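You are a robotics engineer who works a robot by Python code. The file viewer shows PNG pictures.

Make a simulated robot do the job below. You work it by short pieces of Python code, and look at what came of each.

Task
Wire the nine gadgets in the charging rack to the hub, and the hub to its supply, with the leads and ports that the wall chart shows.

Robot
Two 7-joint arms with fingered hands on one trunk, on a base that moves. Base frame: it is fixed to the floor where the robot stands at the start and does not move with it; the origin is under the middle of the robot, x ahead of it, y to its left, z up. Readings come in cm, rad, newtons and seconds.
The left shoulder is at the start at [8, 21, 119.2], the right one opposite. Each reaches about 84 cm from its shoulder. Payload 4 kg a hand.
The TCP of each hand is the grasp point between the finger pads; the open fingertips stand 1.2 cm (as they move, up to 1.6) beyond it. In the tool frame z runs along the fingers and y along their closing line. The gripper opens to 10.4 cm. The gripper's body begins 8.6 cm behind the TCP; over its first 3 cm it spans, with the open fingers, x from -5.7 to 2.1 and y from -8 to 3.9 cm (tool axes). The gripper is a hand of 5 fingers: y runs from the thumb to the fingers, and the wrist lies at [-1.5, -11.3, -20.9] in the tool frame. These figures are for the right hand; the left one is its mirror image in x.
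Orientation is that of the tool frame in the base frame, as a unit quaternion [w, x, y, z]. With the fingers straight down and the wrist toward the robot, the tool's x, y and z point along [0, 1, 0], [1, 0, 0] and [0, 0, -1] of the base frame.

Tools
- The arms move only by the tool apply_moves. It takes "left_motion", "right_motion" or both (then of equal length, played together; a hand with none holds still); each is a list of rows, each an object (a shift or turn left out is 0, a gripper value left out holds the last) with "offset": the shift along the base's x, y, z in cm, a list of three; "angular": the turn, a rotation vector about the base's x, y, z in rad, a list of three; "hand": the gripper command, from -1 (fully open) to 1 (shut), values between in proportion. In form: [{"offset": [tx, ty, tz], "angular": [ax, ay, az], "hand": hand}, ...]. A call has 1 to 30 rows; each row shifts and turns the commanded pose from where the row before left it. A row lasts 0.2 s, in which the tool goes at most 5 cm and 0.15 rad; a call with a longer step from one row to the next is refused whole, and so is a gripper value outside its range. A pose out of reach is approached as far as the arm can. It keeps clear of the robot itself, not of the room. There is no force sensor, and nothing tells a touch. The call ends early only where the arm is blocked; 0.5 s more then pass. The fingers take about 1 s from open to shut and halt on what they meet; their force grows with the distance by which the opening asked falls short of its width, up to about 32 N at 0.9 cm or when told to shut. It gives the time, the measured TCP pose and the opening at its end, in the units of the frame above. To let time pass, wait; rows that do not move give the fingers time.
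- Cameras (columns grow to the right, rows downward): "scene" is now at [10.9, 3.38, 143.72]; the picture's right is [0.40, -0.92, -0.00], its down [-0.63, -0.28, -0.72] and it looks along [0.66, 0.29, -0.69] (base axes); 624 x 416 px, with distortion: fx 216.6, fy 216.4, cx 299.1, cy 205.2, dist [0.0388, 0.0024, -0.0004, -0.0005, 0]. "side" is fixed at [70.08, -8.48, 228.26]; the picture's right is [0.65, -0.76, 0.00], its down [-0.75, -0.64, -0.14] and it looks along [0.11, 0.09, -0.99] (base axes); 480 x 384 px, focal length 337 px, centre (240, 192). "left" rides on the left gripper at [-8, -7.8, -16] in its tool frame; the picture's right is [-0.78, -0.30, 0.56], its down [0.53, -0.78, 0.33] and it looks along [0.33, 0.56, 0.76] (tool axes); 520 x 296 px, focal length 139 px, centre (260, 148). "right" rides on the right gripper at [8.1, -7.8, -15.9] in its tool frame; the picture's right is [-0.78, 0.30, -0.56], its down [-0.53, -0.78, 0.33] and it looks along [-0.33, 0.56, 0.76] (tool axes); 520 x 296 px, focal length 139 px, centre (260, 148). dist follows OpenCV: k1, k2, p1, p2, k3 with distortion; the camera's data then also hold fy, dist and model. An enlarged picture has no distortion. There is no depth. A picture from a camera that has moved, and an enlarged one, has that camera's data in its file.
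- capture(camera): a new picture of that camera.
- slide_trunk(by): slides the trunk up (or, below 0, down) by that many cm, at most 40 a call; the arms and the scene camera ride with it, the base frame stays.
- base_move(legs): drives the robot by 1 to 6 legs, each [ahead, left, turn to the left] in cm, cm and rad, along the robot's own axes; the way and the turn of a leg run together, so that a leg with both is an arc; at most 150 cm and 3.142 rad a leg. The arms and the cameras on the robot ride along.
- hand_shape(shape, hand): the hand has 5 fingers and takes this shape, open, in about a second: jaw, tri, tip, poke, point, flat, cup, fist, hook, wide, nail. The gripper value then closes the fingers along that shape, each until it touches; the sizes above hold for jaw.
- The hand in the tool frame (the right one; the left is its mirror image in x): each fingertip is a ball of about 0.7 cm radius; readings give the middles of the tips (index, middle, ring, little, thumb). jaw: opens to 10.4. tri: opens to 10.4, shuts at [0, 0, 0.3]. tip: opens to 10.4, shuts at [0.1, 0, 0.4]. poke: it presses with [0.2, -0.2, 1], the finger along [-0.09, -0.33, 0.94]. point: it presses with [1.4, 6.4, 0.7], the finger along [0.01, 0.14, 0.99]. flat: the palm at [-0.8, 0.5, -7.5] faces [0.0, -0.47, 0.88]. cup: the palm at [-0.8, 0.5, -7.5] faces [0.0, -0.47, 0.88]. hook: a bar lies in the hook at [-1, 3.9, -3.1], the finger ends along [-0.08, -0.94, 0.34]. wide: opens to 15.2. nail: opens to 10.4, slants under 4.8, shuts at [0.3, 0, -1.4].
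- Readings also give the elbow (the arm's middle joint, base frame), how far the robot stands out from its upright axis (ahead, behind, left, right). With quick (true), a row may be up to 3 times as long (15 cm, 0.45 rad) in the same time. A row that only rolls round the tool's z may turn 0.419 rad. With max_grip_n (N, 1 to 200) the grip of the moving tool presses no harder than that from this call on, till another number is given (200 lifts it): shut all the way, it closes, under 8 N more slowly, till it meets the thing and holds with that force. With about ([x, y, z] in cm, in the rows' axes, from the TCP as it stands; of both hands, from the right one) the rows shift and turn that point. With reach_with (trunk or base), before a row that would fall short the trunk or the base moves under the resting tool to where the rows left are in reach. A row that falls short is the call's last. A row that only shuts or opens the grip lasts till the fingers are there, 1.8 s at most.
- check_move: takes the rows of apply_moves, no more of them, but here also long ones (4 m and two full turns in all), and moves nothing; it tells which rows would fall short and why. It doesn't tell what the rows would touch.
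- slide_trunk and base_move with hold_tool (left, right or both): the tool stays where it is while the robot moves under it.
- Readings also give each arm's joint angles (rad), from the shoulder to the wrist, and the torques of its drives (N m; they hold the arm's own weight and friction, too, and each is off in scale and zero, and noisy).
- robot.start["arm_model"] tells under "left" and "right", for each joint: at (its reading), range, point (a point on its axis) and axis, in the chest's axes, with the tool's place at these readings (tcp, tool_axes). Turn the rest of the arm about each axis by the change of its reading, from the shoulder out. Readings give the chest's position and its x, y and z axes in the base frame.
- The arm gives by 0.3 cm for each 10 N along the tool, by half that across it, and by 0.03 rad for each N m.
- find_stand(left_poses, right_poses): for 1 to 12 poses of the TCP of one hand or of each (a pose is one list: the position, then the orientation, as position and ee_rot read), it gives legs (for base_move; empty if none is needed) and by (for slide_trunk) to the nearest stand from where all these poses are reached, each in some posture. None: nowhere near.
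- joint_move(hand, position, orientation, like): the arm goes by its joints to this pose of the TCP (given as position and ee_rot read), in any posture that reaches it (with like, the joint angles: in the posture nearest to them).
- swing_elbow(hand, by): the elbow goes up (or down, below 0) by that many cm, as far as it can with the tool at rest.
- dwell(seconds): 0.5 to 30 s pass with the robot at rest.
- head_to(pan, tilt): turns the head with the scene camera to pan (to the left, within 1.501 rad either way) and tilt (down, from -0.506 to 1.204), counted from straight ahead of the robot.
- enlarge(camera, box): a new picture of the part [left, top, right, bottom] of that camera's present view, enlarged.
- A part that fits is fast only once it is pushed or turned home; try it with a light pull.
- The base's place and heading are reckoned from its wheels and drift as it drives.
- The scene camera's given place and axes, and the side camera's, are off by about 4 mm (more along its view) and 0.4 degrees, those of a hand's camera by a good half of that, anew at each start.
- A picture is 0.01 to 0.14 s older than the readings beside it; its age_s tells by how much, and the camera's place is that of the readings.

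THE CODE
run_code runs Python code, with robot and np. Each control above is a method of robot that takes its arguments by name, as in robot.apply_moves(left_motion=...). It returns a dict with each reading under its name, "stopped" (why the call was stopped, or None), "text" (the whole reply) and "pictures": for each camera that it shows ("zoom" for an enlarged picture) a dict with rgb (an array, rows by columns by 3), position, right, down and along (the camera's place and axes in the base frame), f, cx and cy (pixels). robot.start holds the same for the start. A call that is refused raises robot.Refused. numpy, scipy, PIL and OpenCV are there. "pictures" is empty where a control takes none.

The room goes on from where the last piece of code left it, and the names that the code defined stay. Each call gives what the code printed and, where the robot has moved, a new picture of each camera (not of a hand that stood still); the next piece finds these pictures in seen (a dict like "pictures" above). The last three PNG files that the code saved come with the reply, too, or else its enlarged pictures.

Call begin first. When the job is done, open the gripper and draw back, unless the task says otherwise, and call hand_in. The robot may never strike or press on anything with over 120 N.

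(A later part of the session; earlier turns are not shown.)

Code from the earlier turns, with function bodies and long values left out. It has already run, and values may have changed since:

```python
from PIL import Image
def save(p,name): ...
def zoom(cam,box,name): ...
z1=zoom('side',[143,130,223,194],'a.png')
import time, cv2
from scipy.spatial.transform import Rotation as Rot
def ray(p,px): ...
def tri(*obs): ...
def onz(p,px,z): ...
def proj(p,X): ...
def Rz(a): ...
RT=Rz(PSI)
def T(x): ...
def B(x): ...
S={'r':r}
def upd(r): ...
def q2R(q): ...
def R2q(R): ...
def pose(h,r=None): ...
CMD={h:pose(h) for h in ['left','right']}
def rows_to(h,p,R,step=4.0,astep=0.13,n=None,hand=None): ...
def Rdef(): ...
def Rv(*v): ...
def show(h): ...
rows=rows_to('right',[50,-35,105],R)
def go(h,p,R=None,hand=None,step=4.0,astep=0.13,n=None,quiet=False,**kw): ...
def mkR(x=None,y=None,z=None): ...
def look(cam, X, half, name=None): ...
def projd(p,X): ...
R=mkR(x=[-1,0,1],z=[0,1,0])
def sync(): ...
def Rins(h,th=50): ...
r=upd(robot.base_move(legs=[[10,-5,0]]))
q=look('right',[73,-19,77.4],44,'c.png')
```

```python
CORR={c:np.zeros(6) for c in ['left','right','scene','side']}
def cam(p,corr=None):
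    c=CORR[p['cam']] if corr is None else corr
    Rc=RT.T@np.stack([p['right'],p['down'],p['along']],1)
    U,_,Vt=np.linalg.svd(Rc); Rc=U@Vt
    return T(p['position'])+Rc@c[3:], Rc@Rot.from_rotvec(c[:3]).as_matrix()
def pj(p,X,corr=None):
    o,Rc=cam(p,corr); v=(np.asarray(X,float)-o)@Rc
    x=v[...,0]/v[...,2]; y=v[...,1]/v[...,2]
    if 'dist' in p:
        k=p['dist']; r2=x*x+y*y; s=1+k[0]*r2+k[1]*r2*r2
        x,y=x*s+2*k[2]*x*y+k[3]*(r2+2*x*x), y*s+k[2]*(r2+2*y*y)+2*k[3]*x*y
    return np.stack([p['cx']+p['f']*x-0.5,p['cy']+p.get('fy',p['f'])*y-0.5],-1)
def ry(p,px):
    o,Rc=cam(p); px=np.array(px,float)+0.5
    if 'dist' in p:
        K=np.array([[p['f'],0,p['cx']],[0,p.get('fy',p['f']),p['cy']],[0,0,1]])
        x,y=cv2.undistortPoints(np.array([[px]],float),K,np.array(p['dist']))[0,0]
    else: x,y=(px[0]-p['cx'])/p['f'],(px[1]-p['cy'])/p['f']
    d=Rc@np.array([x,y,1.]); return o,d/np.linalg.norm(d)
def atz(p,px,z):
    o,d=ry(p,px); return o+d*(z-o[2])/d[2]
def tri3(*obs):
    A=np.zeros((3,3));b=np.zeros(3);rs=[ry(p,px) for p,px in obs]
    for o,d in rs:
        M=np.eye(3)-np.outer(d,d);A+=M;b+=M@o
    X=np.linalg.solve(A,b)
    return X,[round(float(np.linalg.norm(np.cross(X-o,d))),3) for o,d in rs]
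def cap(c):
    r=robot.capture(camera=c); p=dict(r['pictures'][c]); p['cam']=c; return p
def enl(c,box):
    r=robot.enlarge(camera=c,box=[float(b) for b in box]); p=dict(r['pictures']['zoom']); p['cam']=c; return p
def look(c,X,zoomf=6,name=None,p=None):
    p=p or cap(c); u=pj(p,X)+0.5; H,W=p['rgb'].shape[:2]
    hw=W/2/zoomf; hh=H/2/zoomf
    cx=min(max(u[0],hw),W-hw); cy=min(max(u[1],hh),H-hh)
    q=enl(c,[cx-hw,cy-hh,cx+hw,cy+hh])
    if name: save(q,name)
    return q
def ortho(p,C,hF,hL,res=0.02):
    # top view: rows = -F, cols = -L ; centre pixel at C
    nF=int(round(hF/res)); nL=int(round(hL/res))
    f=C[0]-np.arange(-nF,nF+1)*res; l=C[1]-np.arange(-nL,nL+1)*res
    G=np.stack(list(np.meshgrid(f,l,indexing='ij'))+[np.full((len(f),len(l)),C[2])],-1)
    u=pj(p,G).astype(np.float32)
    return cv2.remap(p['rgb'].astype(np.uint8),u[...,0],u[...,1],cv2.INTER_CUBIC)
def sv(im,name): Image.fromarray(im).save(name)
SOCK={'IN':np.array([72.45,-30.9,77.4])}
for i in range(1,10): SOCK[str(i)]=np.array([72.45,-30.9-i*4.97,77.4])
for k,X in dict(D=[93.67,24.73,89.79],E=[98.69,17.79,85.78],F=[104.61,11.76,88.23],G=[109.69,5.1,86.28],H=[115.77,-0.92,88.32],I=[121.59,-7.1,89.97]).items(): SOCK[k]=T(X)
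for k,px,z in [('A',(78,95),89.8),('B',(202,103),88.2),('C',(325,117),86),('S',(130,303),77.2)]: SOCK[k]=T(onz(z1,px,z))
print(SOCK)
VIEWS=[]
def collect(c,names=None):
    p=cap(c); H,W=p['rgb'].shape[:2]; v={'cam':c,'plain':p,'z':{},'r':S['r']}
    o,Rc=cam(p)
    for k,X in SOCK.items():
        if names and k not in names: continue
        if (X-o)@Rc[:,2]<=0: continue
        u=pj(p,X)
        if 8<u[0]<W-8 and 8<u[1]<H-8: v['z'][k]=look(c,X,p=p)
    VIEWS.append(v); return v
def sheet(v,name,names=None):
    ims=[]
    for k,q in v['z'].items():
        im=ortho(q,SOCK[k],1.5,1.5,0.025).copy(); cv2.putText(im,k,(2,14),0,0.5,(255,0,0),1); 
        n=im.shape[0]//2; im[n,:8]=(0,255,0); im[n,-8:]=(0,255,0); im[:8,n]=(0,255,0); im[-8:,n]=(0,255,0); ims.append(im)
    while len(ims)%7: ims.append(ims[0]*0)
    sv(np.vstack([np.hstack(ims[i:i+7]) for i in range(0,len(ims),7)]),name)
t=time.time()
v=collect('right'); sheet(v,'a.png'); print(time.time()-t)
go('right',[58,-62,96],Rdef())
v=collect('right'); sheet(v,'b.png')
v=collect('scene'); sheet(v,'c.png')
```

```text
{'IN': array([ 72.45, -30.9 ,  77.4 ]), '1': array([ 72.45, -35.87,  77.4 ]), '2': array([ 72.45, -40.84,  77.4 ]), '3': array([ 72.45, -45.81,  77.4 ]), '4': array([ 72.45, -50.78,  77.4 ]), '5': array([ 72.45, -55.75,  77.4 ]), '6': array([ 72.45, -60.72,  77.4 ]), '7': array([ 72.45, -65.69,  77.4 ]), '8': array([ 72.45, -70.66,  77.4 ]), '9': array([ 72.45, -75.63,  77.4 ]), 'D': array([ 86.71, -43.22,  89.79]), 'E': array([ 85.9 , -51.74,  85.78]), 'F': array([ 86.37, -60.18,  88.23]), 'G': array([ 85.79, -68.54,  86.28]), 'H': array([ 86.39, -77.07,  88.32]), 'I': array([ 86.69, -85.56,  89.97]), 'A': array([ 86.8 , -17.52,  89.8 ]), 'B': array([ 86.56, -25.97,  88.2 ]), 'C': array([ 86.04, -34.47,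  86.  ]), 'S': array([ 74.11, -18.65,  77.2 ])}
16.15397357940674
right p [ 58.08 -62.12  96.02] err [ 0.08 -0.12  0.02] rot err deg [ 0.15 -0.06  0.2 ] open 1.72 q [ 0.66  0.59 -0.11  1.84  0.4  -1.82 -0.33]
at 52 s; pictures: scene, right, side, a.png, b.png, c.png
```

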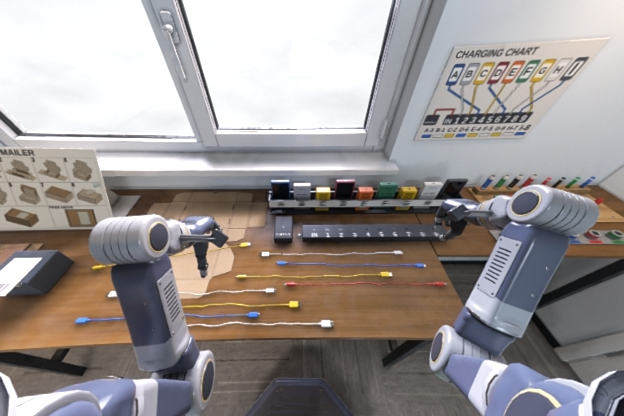

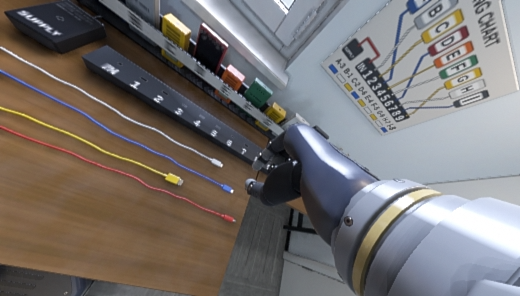

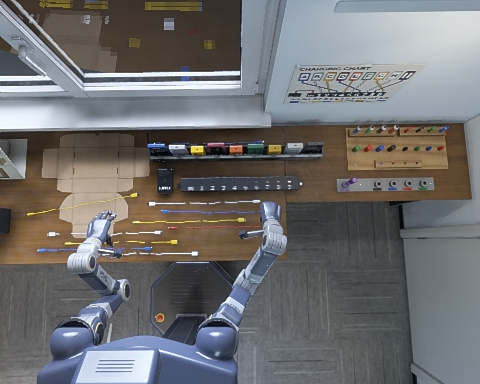

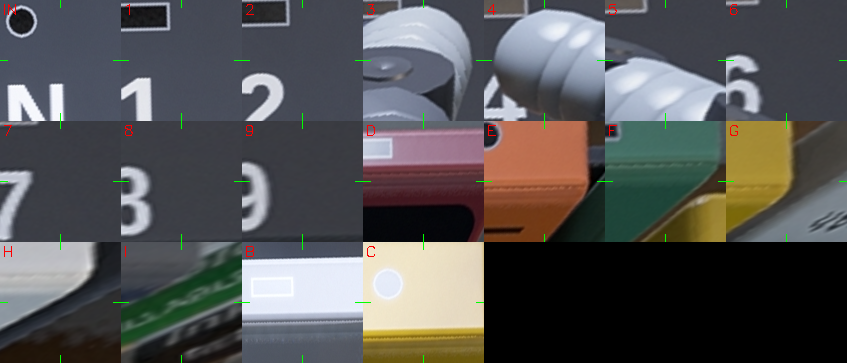

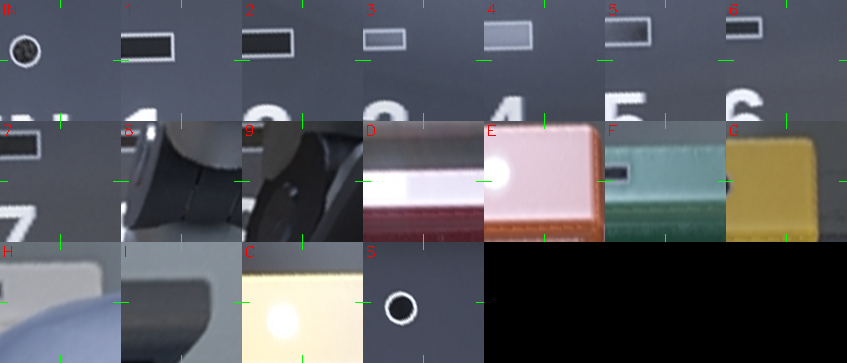

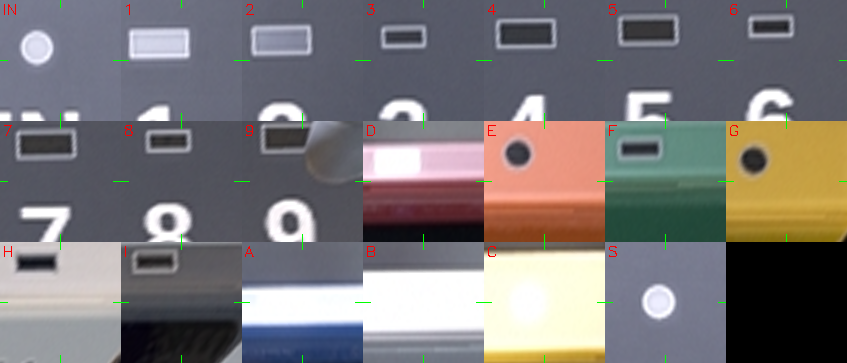

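```python
def RA(h,th=35,yaw=0):
    # index side low, plug points down
    t=np.radians(th); z=[np.cos(t),0,-np.sin(t)]
    return Rv(0,0,yaw)@mkR(y=[0,1 if h=='right' else -1,0],z=z)
for k in SOCK: SOCK[k]=SOCK[k]+np.array([0.4+0.012*(-30-SOCK[k][1]),0.9,0])
go('right',[68,-58,100],Rv(0,0,30)@Rdef())
v=collect('right'); sheet(v,'a.png')
print(robot.check_move(right_motion=rows_to('right',[68,-45,98],RA('right',50)))['text'])
go('right',[68,-45,98],RA('right',50))
v=collect('right'); sheet(v,'b.png')
go('right',[72,-41,86],RA('right',35))
v=collect('right'); sheet(v,'c.png')
```

```text
right p [ 67.87 -57.95  99.94] err [-0.13  0.05 -0.06] rot err deg [-0.23  0.1   0.08] open 1.72 q [ 0.54  0.95 -0.15  1.34  0.65 -1.8  -0.64]
every row is in reach
right fingertips at the last pose, as now bent (base frame): [[80.1, 12.3, 97.6], [79.3, 9.3, 102.1], [80.0, 9.5, 103.8], [80.4, 9.7, 105.0], [82.0, 10.0, 97.7]]
right p [ 68.08 -44.83  97.94] err [ 0.08  0.17 -0.06] rot err deg [ 0.01 -0.13 -0.01] open 1.72 q [ 0.5   0.68 -0.3   1.61  0.95 -1.6  -1.64]
right p [ 72.13 -40.88  86.04] err [0.13 0.12 0.04] rot err deg [-0.   -0.16  0.21] open 1.72 q [ 0.42  0.38 -0.33  1.43  0.97 -1.06 -2.13]
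at 57 s; pictures: scene, right, side, a.png, b.png, c.png
```

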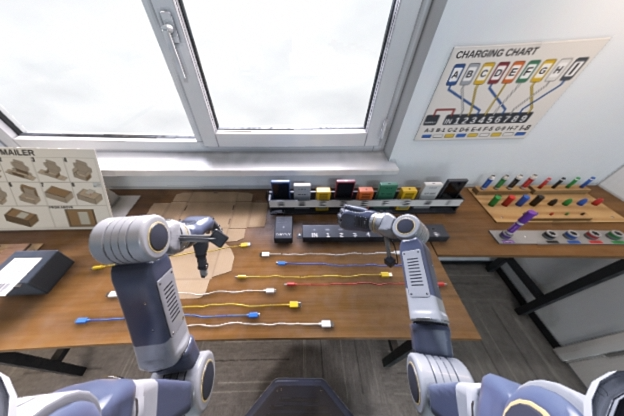

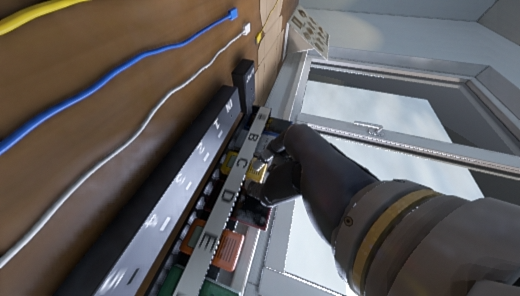

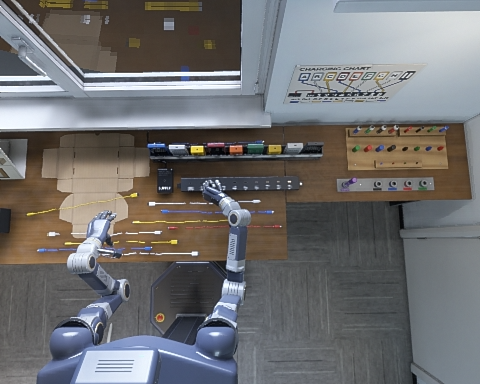

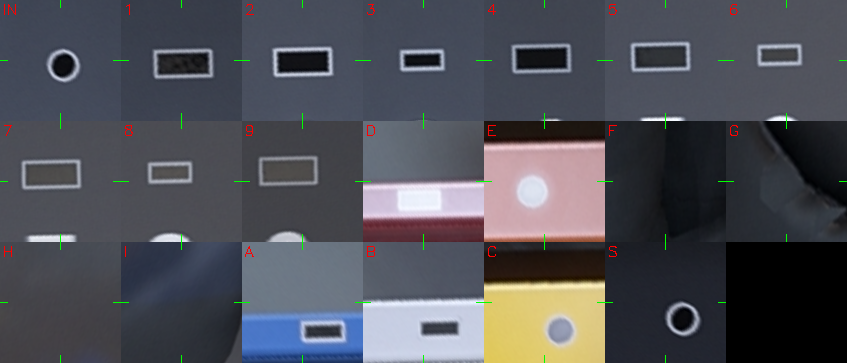

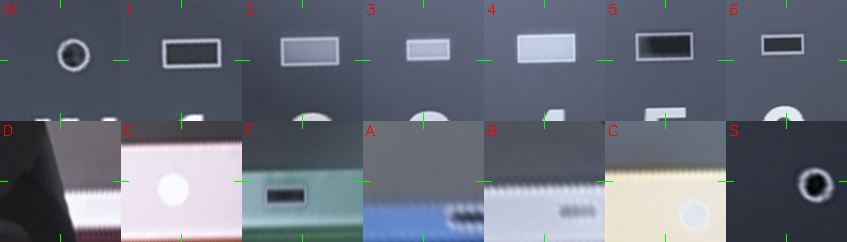

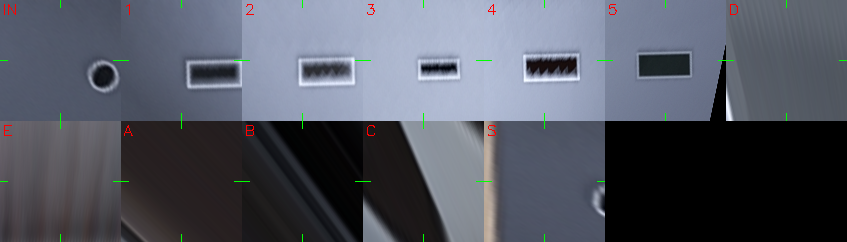

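```python
go('right',[68,-50,100],RA('right',50))
go('right',[76,-68,102],Rv(0,0,50)@Rdef())
v=collect('right'); sheet(v,'a.png')
go('right',[74,-82,103],Rv(0,0,20)@Rdef())
v=collect('right'); sheet(v,'b.png')
go('right',[76,-42,102],Rv(0,0,50)@Rdef())
v=collect('right'); sheet(v,'c.png')
```

```text
right p [ 68.06 -50.2   99.81] err [ 0.06 -0.2  -0.19] rot err deg [ 0.08 -0.04  0.24] open 1.72 q [ 0.58  0.76 -0.25  1.54  1.02 -1.7  -1.72]
right p [ 76.08 -67.43 101.79] err [ 0.08  0.57 -0.21] rot err deg [-0.32 -1.08  1.12] open 1.72 q [ 0.56  1.6  -0.21  0.07  0.86 -1.55 -1.42]
right p [ 74.76 -75.87 102.44] err [ 0.76  6.13 -0.56] rot err deg [-0.75 -0.93 12.62] open 1.72 q [ 0.68  1.62 -0.21  0.05  0.83 -1.43 -1.25]
right p [ 76.49 -35.6  101.55] err [ 0.49  6.4  -0.45] rot err deg [-0.31 -1.25 12.97] open 1.72 q [ 0.14  1.25 -0.32  0.81  0.86 -1.59 -0.86]
at 65 s; pictures: scene, right, side, a.png, b.png, c.png
```

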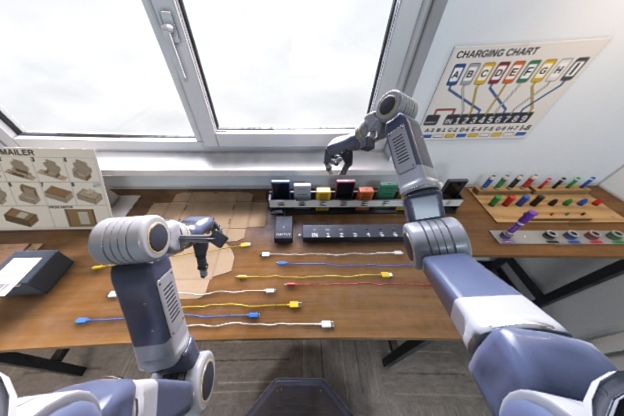

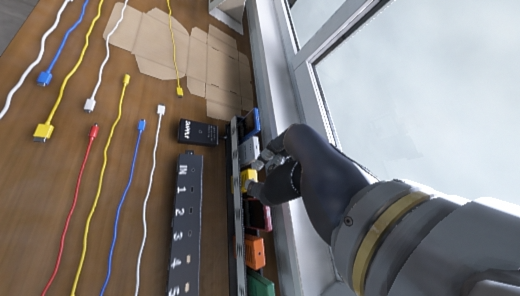

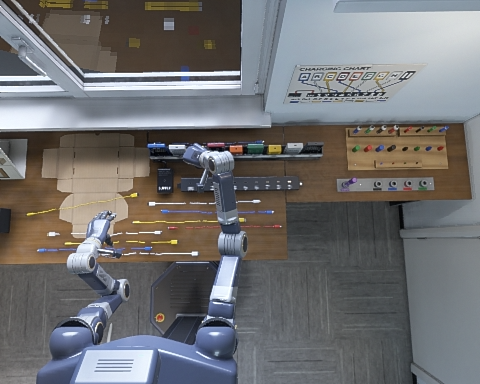

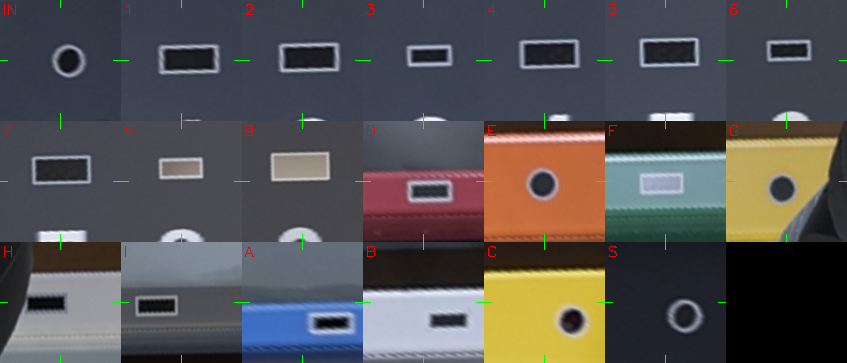

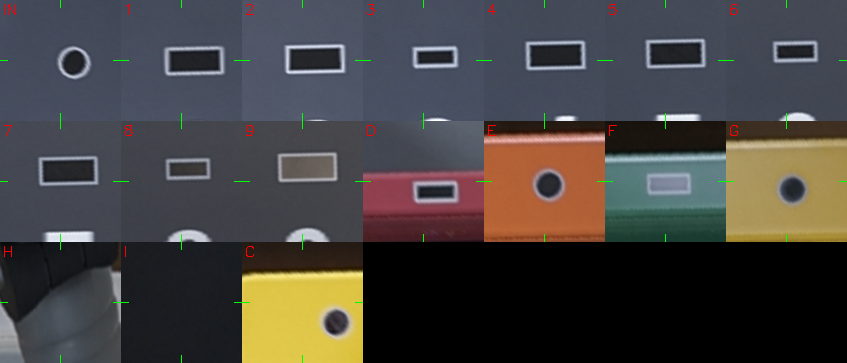

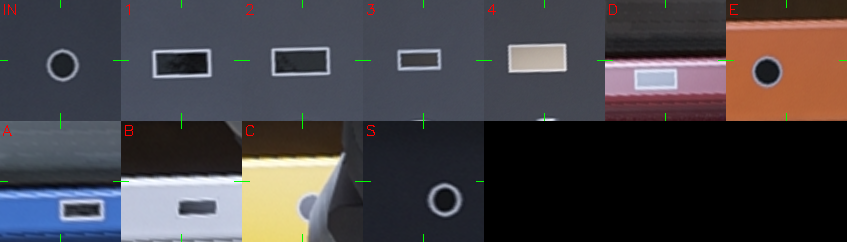

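```python
sync()
def go(h,p,R=None,hand=None,step=4.0,astep=0.13,n=None,quiet=False,check=True,tol=0.6,**kw):
    if R is None: R=CMD[h][1]
    rows=rows_to(h,p,R,step,astep,n,hand)
    if check:
        t=robot.check_move(**{h+'_motion':rows if len(rows)<=30 else rows_to(h,p,R,n=30)})['text']
        if not t.startswith('every row is in reach'):
            print('NOT MOVED:',t); raise RuntimeError('reach')
    for i in range(0,len(rows),30):
        r=upd(robot.apply_moves(**{h+'_motion':rows[i:i+30]},**kw))
        if r['stopped']: 
            CMD[h]=pose(h); print(r['text']); raise RuntimeError('stopped')
    CMD[h]=(np.array(p,float),R)
    if not quiet: show(h)
    pp,RR=pose(h)
    if np.linalg.norm(pp-p)>tol or np.linalg.norm(Rot.from_matrix(RR@R.T).as_rotvec())>0.04:
        print('FELL SHORT',r['text'][:600]); CMD[h]=pose(h); raise RuntimeError('short')
    return r
go('right',[52,-62,100],Rdef())
upd(robot.hand_shape(shape='tip',hand='left'))
go('left',[60,-12,96],Rdef(),hand=0.5)
v=collect('left'); sheet(v,'a.png')
go('left',[72,-25,101],Rv(0,0,-45)@Rdef())
v=collect('left'); sheet(v,'b.png')
go('left',[76,-8,101],Rv(0,0,-40)@Rdef())
v=collect('left'); sheet(v,'c.png')
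```

```text
right p [ 52.09 -62.27 100.43] err [ 0.09 -0.27  0.43] rot err deg [ 0.05 -0.1  -0.06] open 1.72 q [ 0.94  0.66 -0.29  2.02  0.61 -2.01 -0.19]
left p [ 60.21 -11.95  96.07] err [0.21 0.05 0.07] rot err deg [ 0.15 -0.06 -0.21] open 2.52 q [-0.15  0.55 -0.08  1.92 -0.1  -1.83  0.17]
left p [ 71.97 -25.14 101.18] err [-0.03 -0.14  0.18] rot err deg [-0.01  0.34 -0.09] open 2.51 q [-0.21  1.06 -0.09  1.14  0.38 -1.62 -0.39]
left p [ 76.05  -7.93 101.09] err [0.05 0.07 0.09] rot err deg [ 0.09  0.35 -0.15] open 2.51 q [ 0.08  1.12 -0.    1.03  0.45 -1.65 -0.64]
at 74 s; pictures: scene, right, left, side, a.png, b.png, c.png
```

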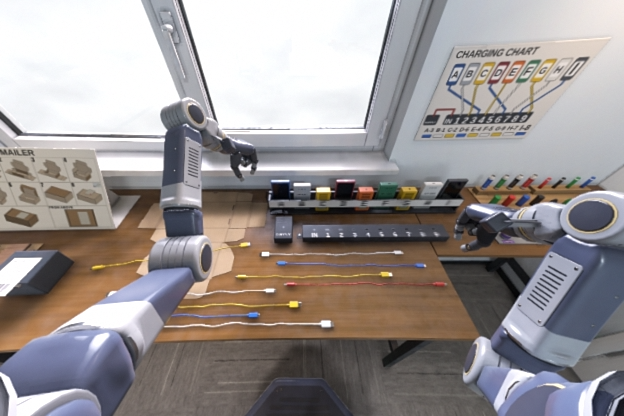

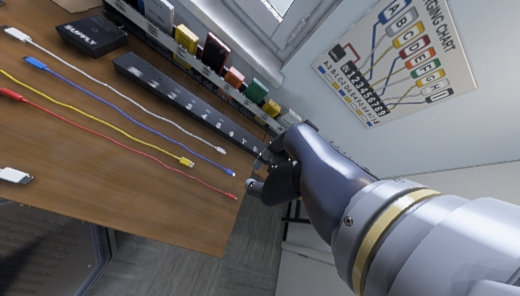

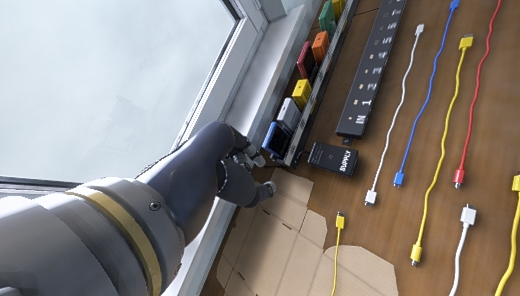

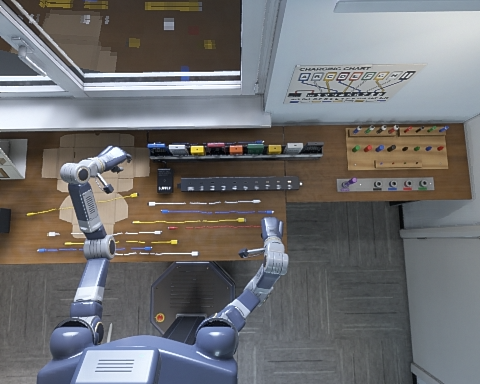

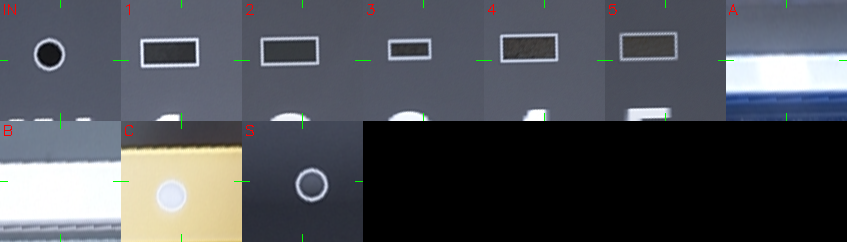

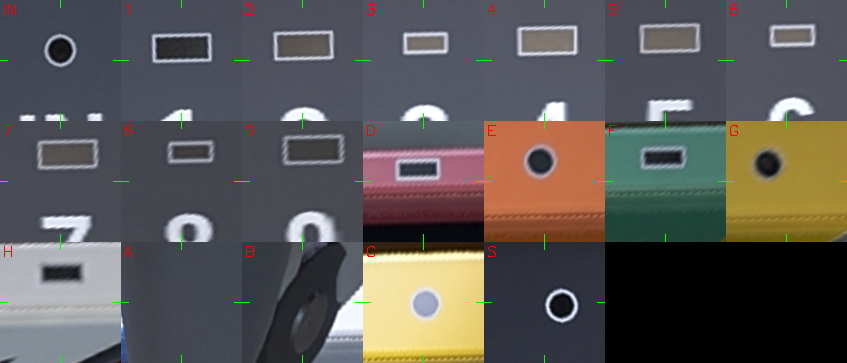

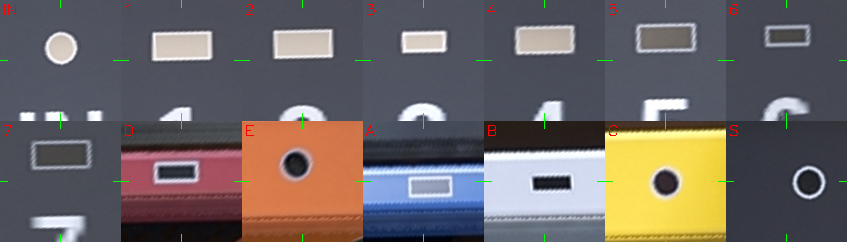

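```python
go('left',[66,-25,98],RA('left',50))
v=collect('left')
go('left',[72,-35,86],RA('left',35))
v=collect('left'); sheet(v,'a.png')
go('left',[70,-18,99],RA('left',50))
go('left',[76,-26,101],RA('left',45))
v=collect('left'); sheet(v,'b.png')
v=collect('scene')
go('left',[66,-10,100],Rv(0,0,-20)@Rdef())
v=collect('left'); 
for pan,tilt in [(-0.5,0.7),(0.1,1.1),(-0.2,0.5)]:
    upd(robot.head_to(pan=pan,tilt=tilt)); v=collect('scene')
sheet(v,'c.png')
upd(robot.head_to(pan=-0.2,tilt=0.8))
```

```text
left p [ 66.02 -25.02  97.98] err [ 0.02 -0.02 -0.02] rot err deg [ 0.    0.03 -0.17] open 2.51 q [-0.07  0.63 -0.27  1.69  0.56 -1.44 -1.28]
left p [ 71.98 -35.04  86.01] err [-0.02 -0.04  0.01] rot err deg [0.04 0.1  0.3 ] open 2.51 q [-0.26  0.54 -0.37  1.23  0.38 -0.66 -1.39]
left p [ 69.91 -17.97  98.99] err [-0.09  0.03 -0.01] rot err deg [ 0.01 -0.13 -0.01] open 2.51 q [ 0.1   0.72 -0.24  1.58  0.71 -1.48 -1.44]
left p [ 75.98 -25.84 101.1 ] err [-0.02  0.16  0.1 ] rot err deg [ 0.25 -0.06  0.01] open 2.51 q [-0.07  0.89 -0.28  1.31  0.62 -1.25 -1.4 ]
left p [ 65.96 -10.06 100.02] err [-0.04 -0.06  0.02] rot err deg [-0.14  0.08  0.23] open 2.51 q [-0.03  0.79  0.01  1.66  0.2  -1.83 -0.21]
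at 89 s; pictures: scene, left, side, a.png, b.png, c.png
```

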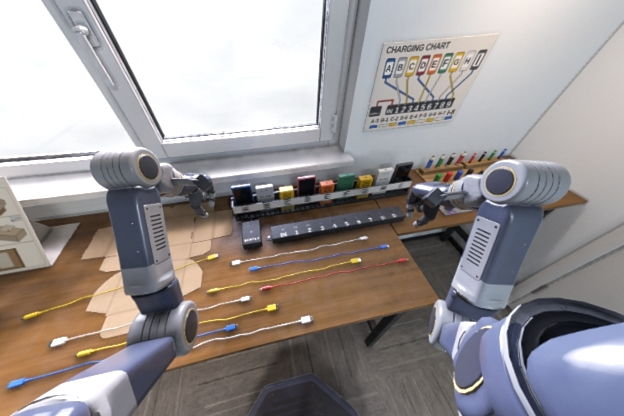

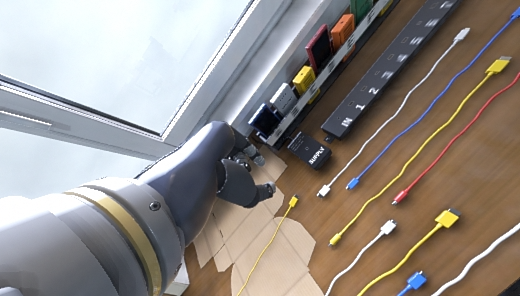

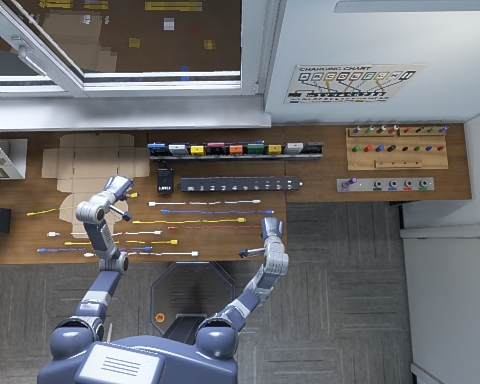

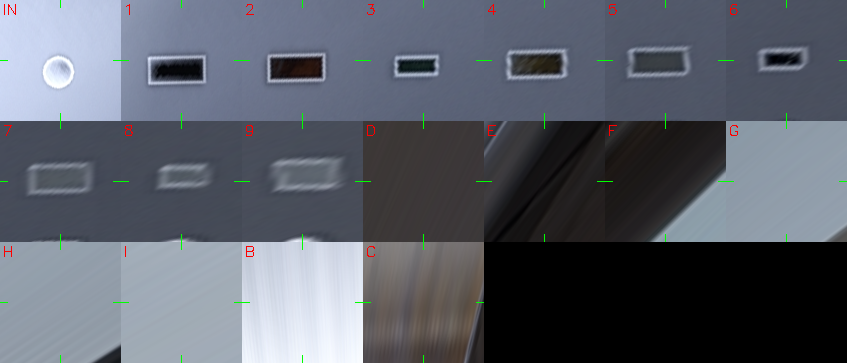

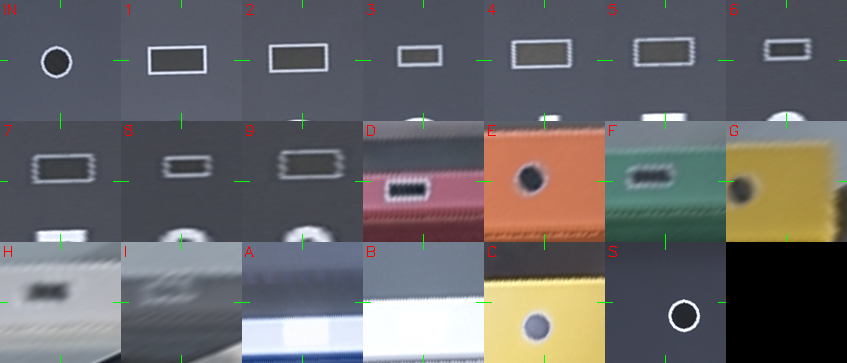

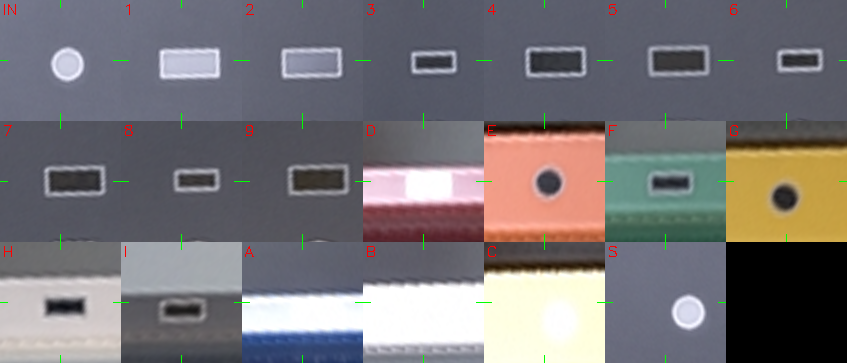

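```python
from scipy import ndimage as ndi
from scipy.optimize import least_squares
KIND={'IN':'o','S':'o','C':'o','E':'o','G':'o','A':'c','D':'c','I':'c','3':'c','6':'c','8':'c','B':'m','F':'m','H':'m'}
for k in '124579': KIND[k]='a'
DIM={'a':(1.45,0.70),'c':(1.09,0.53),'m':(1.09,0.53)}
def templ(kind,res,mode):
    n=int(1.0/res); y,x=np.meshgrid(np.arange(-n,n+1)*res,np.arange(-n,n+1)*res,indexing='ij')
    if kind=='o': d=np.hypot(x,y)-0.40
    else: d=np.maximum(abs(x)-DIM[kind][0]/2,abs(y)-DIM[kind][1]/2)
    out=1/(1+np.exp(np.clip(d/0.018,-30,30))); inn=1/(1+np.exp(np.clip((d+0.08)/0.018,-30,30)))
    t={0:out-1.3*inn,1:out,2:out-0.7*inn,3:-inn}[mode]
    m=(d<0.16)
    r=np.where(m.any(1))[0]; c=np.where(m.any(0))[0]
    return t[r[0]:r[-1]+1,c[0]:c[-1]+1].astype(np.float32)
def detect(q,k,C=None,half=2.0,res=0.02):
    C=SOCK[k] if C is None else C
    im=ortho(q,C,half,half+0.4,res).astype(np.float32)
    g=im.min(2)*0.5+im.mean(2)*0.5
    best=None
    for mode in range(4):
        t=templ(KIND[k],res,mode)
        m=cv2.matchTemplate(g,t,cv2.TM_CCOEFF_NORMED)
        sd=np.sqrt(np.maximum(cv2.blur(g*g,t.shape[::-1])-cv2.blur(g,t.shape[::-1])**2,0))
        i,j=np.unravel_index(np.argmax(m),m.shape)
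        if not(0<i<m.shape[0]-1 and 0<j<m.shape[1]-1): continue
        if sd[i+t.shape[0]//2,j+t.shape[1]//2]<3: continue
        if best is None or m[i,j]>best[0]:
            di=0.5*(m[i-1,j]-m[i+1,j])/(m[i-1,j]-2*m[i,j]+m[i+1,j]); dj=0.5*(m[i,j-1]-m[i,j+1])/(m[i,j-1]-2*m[i,j]+m[i,j+1])
            best=(float(m[i,j]),i+di+(t.shape[0]-1)/2-(g.shape[0]-1)/2,j+dj+(t.shape[1]-1)/2-(g.shape[1]-1)/2)
    if best is None: return 0,None,None
    X=np.array([C[0]-best[1]*res,C[1]-best[2]*res,C[2]])
    return best[0],X,pj(q,X)
def detect_all(views,thr=0.72,half=2.0):
    O=[]
    for i,v in enumerate(views):
        for k,q in v['z'].items():
            o,_=cam(q)
            if (o[2]-SOCK[k][2])/np.linalg.norm(o-SOCK[k])<0.2: continue
            s,X,u=detect(q,k,half=half)
            if s>thr: O.append((i,k,q,u,s))
    return O
OBS=detect_all(VIEWS); print(len(OBS))
keys=list(SOCK); cams=['left','right','scene']
def unpack(x):
    return {c:x[6*i:6*i+6] for i,c in enumerate(cams)}, {k:x[18+3*i:21+3*i] for i,k in enumerate(keys)}, x[18+3*len(keys):].reshape(-1,6)
def resid(x,OBS,pri=True):
    C,P,V=unpack(x); out=[]
    for i,k,q,u,s in OBS:
        out.append((pj(q,P[k],C[q['cam']]+V[i])-u)/q['f']/0.0006)
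    out=np.concatenate(out)
    if not pri: return out
    return np.concatenate([out,(V/np.array([.001]*3+[.03]*3)).ravel()]+[C[c]/np.array([.007]*3+[.4]*3) for c in cams]+[(P[k]-SOCK[k])/3 for k in keys])
from scipy.sparse import lil_matrix
def BA(OBS):
    x0=np.concatenate([CORR[c] for c in cams]+[SOCK[k] for k in keys]+[np.zeros(6*len(VIEWS))])
    n=len(x0); m=len(resid(x0,OBS)); J=lil_matrix((m,n),dtype=int); v0=18+3*len(keys)
    for a,(i,k,q,u,s) in enumerate(OBS):
        ci=cams.index(q['cam']); ki=keys.index(k)
        J[2*a:2*a+2,6*ci:6*ci+6]=1; J[2*a:2*a+2,18+3*ki:21+3*ki]=1; J[2*a:2*a+2,v0+6*i:v0+6*i+6]=1
    b=2*len(OBS)
    for j in range(6*len(VIEWS)): J[b+j,v0+j]=1
    b+=6*len(VIEWS)
    for j in range(v0): J[b+j,j]=1
    from scipy.optimize._numdiff import approx_derivative,group_columns
    G=group_columns(J); x=x0
    for it in range(12):
        r_=resid(x,OBS); Jm=approx_derivative(lambda y:resid(y,OBS),x,method='2-point',abs_step=1e-5,sparsity=(J,G)).toarray()
        w=np.ones(len(r_)); nn=2*len(OBS)
        e=np.hypot(r_[0:nn:2],r_[1:nn:2]); w[:nn]=np.repeat(1/np.sqrt(1+(e/(max(2,20/(1+it*2))))**2),2)
        dx=np.linalg.lstsq(Jm*w[:,None],-r_*w,rcond=None)[0]; x=x+dx
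    cov=np.linalg.inv((Jm*w[:,None]).T@(Jm*w[:,None]))
    return x,np.sqrt(np.diag(cov))
t=time.time(); x,sd=BA(OBS); print(time.time()-t)
C,P,V=unpack(x); Cs,Ps,_=unpack(sd)
e=resid(x,OBS,False).reshape(-1,2); e=np.hypot(*e.T); print('median',np.median(e),'n>3',(e>3).sum())
np.set_printoptions(precision=3)
for c in cams: print(c,np.degrees(C[c][:3]),C[c][3:],'sd',np.degrees(Cs[c][:3]),Cs[c][3:])
for k in keys: print(k,P[k],Ps[k],sum(o[1]==k for o in OBS))
for i,v in enumerate(V): print(i,VIEWS[i]['cam'],np.degrees(v[:3]),v[3:])
```

```text
288
9.510526657104492
median 0.2935929869803894 n>3 0
left [-0.17   0.396 -0.055] [-0.268  0.037  0.053] sd [0.045 0.041 0.046] [0.035 0.029 0.04 ]
right [-0.06   0.22  -0.167] [ 0.274 -0.195 -0.34 ] sd [0.037 0.039 0.044] [0.032 0.024 0.037]
scene [ 0.183 -0.282 -0.233] [-0.041  0.187  0.208] sd [0.075 0.06  0.048] [0.084 0.109 0.074]
IN [ 73.064 -29.924  77.235] [0.024 0.021 0.032] 20
1 [ 73.177 -34.925  77.239] [0.023 0.02  0.032] 20
2 [ 73.291 -39.925  77.243] [0.023 0.019 0.031] 20
3 [ 73.405 -44.925  77.248] [0.023 0.019 0.031] 19
4 [ 73.516 -49.924  77.247] [0.023 0.02  0.032] 19
5 [ 73.626 -54.925  77.247] [0.024 0.021 0.033] 19
6 [ 73.741 -59.922  77.257] [0.026 0.023 0.035] 17
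7 [ 73.854 -64.933  77.25 ] [0.028 0.026 0.037] 15
8 [ 73.967 -69.939  77.256] [0.03  0.029 0.04 ] 13
9 [ 74.083 -74.947  77.25 ] [0.032 0.032 0.042] 12
D [ 87.531 -42.09   89.668] [0.025 0.025 0.032] 11
E [ 86.98  -50.616  85.656] [0.026 0.024 0.032] 17
F [ 87.68  -59.109  88.064] [0.03  0.026 0.035] 12
G [ 87.381 -67.631  85.659] [0.034 0.031 0.038] 12
H [ 88.095 -76.154  88.048] [0.043 0.039 0.042] 11
I [ 88.568 -84.671  89.63 ] [0.092 0.073 0.093] 6
A [ 86.958 -16.601  89.656] [0.038 0.037 0.039] 5
B [ 86.889 -25.115  88.073] [0.031 0.028 0.035] 6
C [ 86.597 -33.616  85.652] [0.026 0.024 0.032] 17
S [ 74.195 -18.101  77.232] [0.029 0.026 0.036] 17
0 right [ 0.052  0.044 -0.004] [ 0.022  0.025 -0.03 ]
1 right [-0.05   0.088  0.009] [ 0.009  0.024 -0.006]
2 scene [ 0.001  0.009 -0.003] [ 0.003 -0.     0.003]
3 right [-0.079 -0.015  0.003] [0.007 0.026 0.016]
4 right [ 0.023 -0.179  0.036] [-0.041 -0.    -0.08 ]
5 right [0.066 0.092 0.062] [ 0.045 -0.069  0.04 ]
6 right [-0.052 -0.033 -0.062] [-0.011  0.049  0.01 ]
7 right [0.016 0.004 0.008] [-0.038 -0.036  0.041]
8 right [ 0.023  0.003 -0.056] [ 0.008 -0.019  0.008]
9 left [ 0.129  0.084 -0.006] [ 0.063 -0.06  -0.029]
10 left [-0.021  0.045  0.052] [ 0.027 -0.047  0.042]
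11 left [-0.013  0.041  0.004] [-0.016  0.047 -0.04 ]
12 left [ 0.054 -0.174 -0.014] [-0.051  0.028 -0.066]
13 left [-0.151  0.088  0.013] [0.041 0.011 0.06 ]
14 left [ 0.009 -0.049  0.133] [-0.028  0.022  0.032]
15 scene [ 0.006  0.01  -0.   ] [ 0.006 -0.002  0.008]
16 left [-0.01  -0.027 -0.183] [-0.038 -0.001  0.001]
17 scene [ 0.    -0.03  -0.013] [-0.006  0.002 -0.003]
18 scene [0.022 0.024 0.011] [ 0.002 -0.003 -0.002]
19 scene [-0.025 -0.019  0.   ] [-0.005  0.004 -0.004]
at 89 s; pictures: none, as the robot has not moved
```

```python
for c in cams: CORR[c]=C[c].copy()
SOCKB={k:RT@P[k] for k in keys}
hub=np.array([SOCKB[k] for k in ['IN']+list('123456789')])
d=np.polyfit(np.arange(10),hub,1); u_=-d[0]/np.linalg.norm(d[0]); PSI=np.arctan2(u_[1],u_[0])-np.pi/2
RT=Rz(PSI); ORG=d[1]-RT@np.array([73,-30,d[1][2]]); ORG[2]=0
def T(x): return RT.T@(np.array(x,float)-ORG)
def B(v): return RT@np.array(v,float)     # vectors only
def Bp(x): return RT@np.array(x,float)+ORG
SOCK={k:T(SOCKB[k]) for k in keys}
for k in keys: print(k,SOCK[k])
sync()
def reloc(c='scene',names=('IN','3','5','7','9','S','E','G','H'),half=2.5,apply=True):
    global RT,ORG,PSI
    p=cap(c); H,W=p['rgb'].shape[:2]; A=[];Bq=[]
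    for k in names:
        u=pj(p,SOCK[k])
        if not(8<u[0]<W-8 and 8<u[1]<H-8): continue
        q=look(c,SOCK[k],p=p); s,X,u=detect(q,k,half=half)
        if s>0.75: A.append(SOCK[k][:2]); Bq.append(X[:2])
    A=np.array(A);Bq=np.array(Bq)
    while True:
        a=A-A.mean(0); b=Bq-Bq.mean(0)
        th=np.arctan2((a[:,0]*b[:,1]-a[:,1]*b[:,0]).sum(),(a*b).sum()); R2=Rz(th)[:2,:2]; t=Bq.mean(0)-R2@A.mean(0)
        e=np.linalg.norm(A@R2.T+t-Bq,axis=1)
        if e.max()>0.15 and len(A)>3: i=e.argmax(); A=np.delete(A,i,0); Bq=np.delete(Bq,i,0)
        else: break
    print('reloc n',len(A),'deg',round(np.degrees(th),3),'shift',(Bq-A).mean(0),'res',e.max().round(3))
    if apply and len(A)>=3 and e.max()<0.15:
        old={h:(Bp(CMD[h][0]),RT@CMD[h][1]) for h in CMD}
        ORG=ORG+RT@np.array([t[0],t[1],0]); PSI+=th; RT=Rz(PSI)
        for h in old: CMD[h]=(T(old[h][0]),RT.T@old[h][1])
reloc(apply=False)
go('left',[58,-24,84],Rdef())
q1=look('left',[52.5,-21,74.3],6,'a.png')
q2=look('left',[46.3,-22,74.3],6,'b.png')
q3=look('left',[50.6,-15,74.3],6,'c.png')
```

```text
IN [ 73.    -30.004  77.235]
1 [ 73.    -35.006  77.239]
2 [ 73.001 -40.008  77.243]
3 [ 73.002 -45.009  77.248]
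4 [ 73.    -50.009  77.247]
5 [ 72.997 -55.011  77.247]
6 [ 72.999 -60.01   77.257]
7 [ 73.    -65.022  77.25 ]
8 [ 72.999 -70.03   77.256]
9 [ 73.002 -75.039  77.25 ]
D [ 87.188 -42.494  89.668]
E [ 86.445 -51.005  85.656]
F [ 86.953 -59.511  88.064]
G [ 86.462 -68.024  85.659]
H [ 86.983 -76.562  88.048]
I [ 87.264 -85.087  89.63 ]
A [ 87.191 -16.998  89.656]
B [ 86.93  -25.508  88.073]
C [ 86.446 -34.001  85.652]
S [ 74.397 -18.21   77.232]
reloc n 9 deg -0.012 shift [-0.075  0.029] res 0.051
left p [ 58.096 -23.628  84.05 ] err [0.096 0.372 0.05 ] rot err deg [ 0.164  0.197 -0.372] open 2.51 q [-0.431  0.335 -0.199  1.693 -0.307 -1.492  0.585]
at 91 s; pictures: scene, left, side, a.png, b.png, c.png
```

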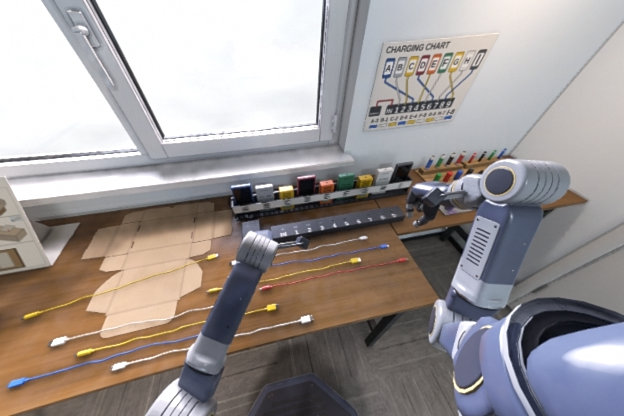

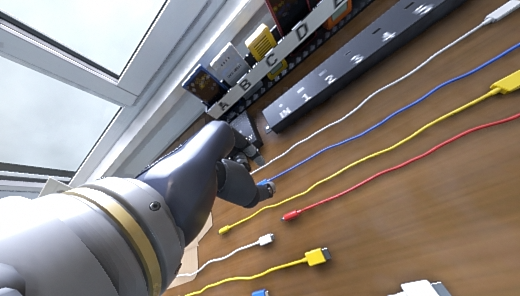

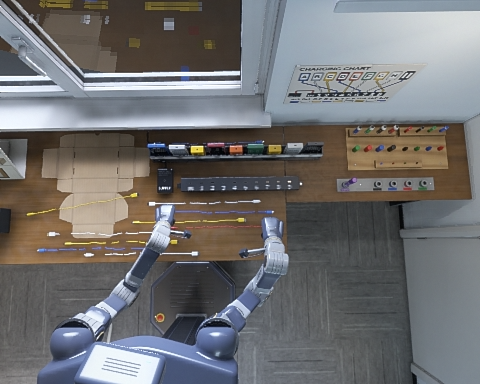

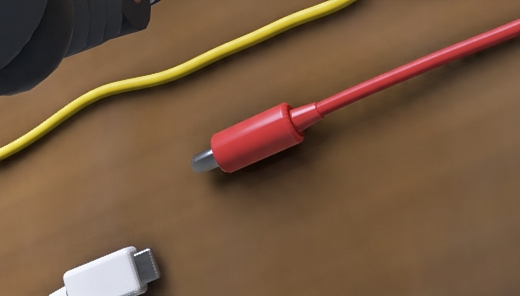

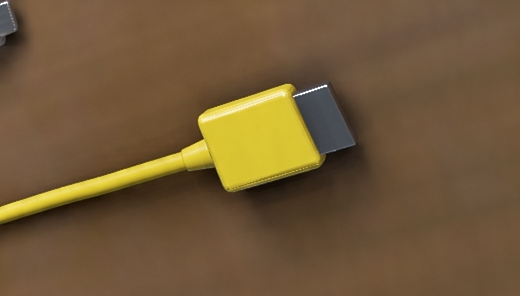

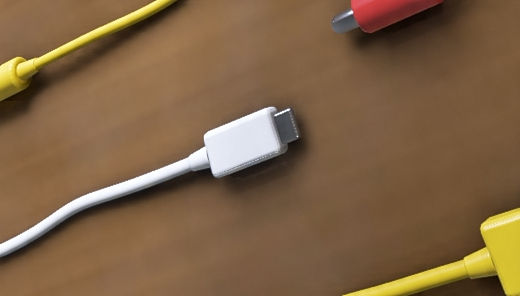

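```python
qs_top=[q1,q2,q3,look('left',[60.2,-18.4,74.3],6)]
go('left',[56,-26,84],RA('left',35,-10))
print(cam(cap('left'))[0])
l1=look('left',[52.5,-21,74.3],6,'a.png')
l2=look('left',[46.3,-22,74.3],4,'b.png')
l3=look('left',[60.2,-18.4,74.3],6,'c.png')
```

```text
left p [ 56.076 -25.723  84.16 ] err [0.076 0.277 0.16 ] rot err deg [-0.077  0.097 -0.165] open 2.51 q [-0.246 -0.072 -0.099  1.845  0.663 -0.871 -1.922]
[ 39.891 -15.014  86.896]
at 94 s; pictures: scene, left, side, a.png, b.png, c.png
```

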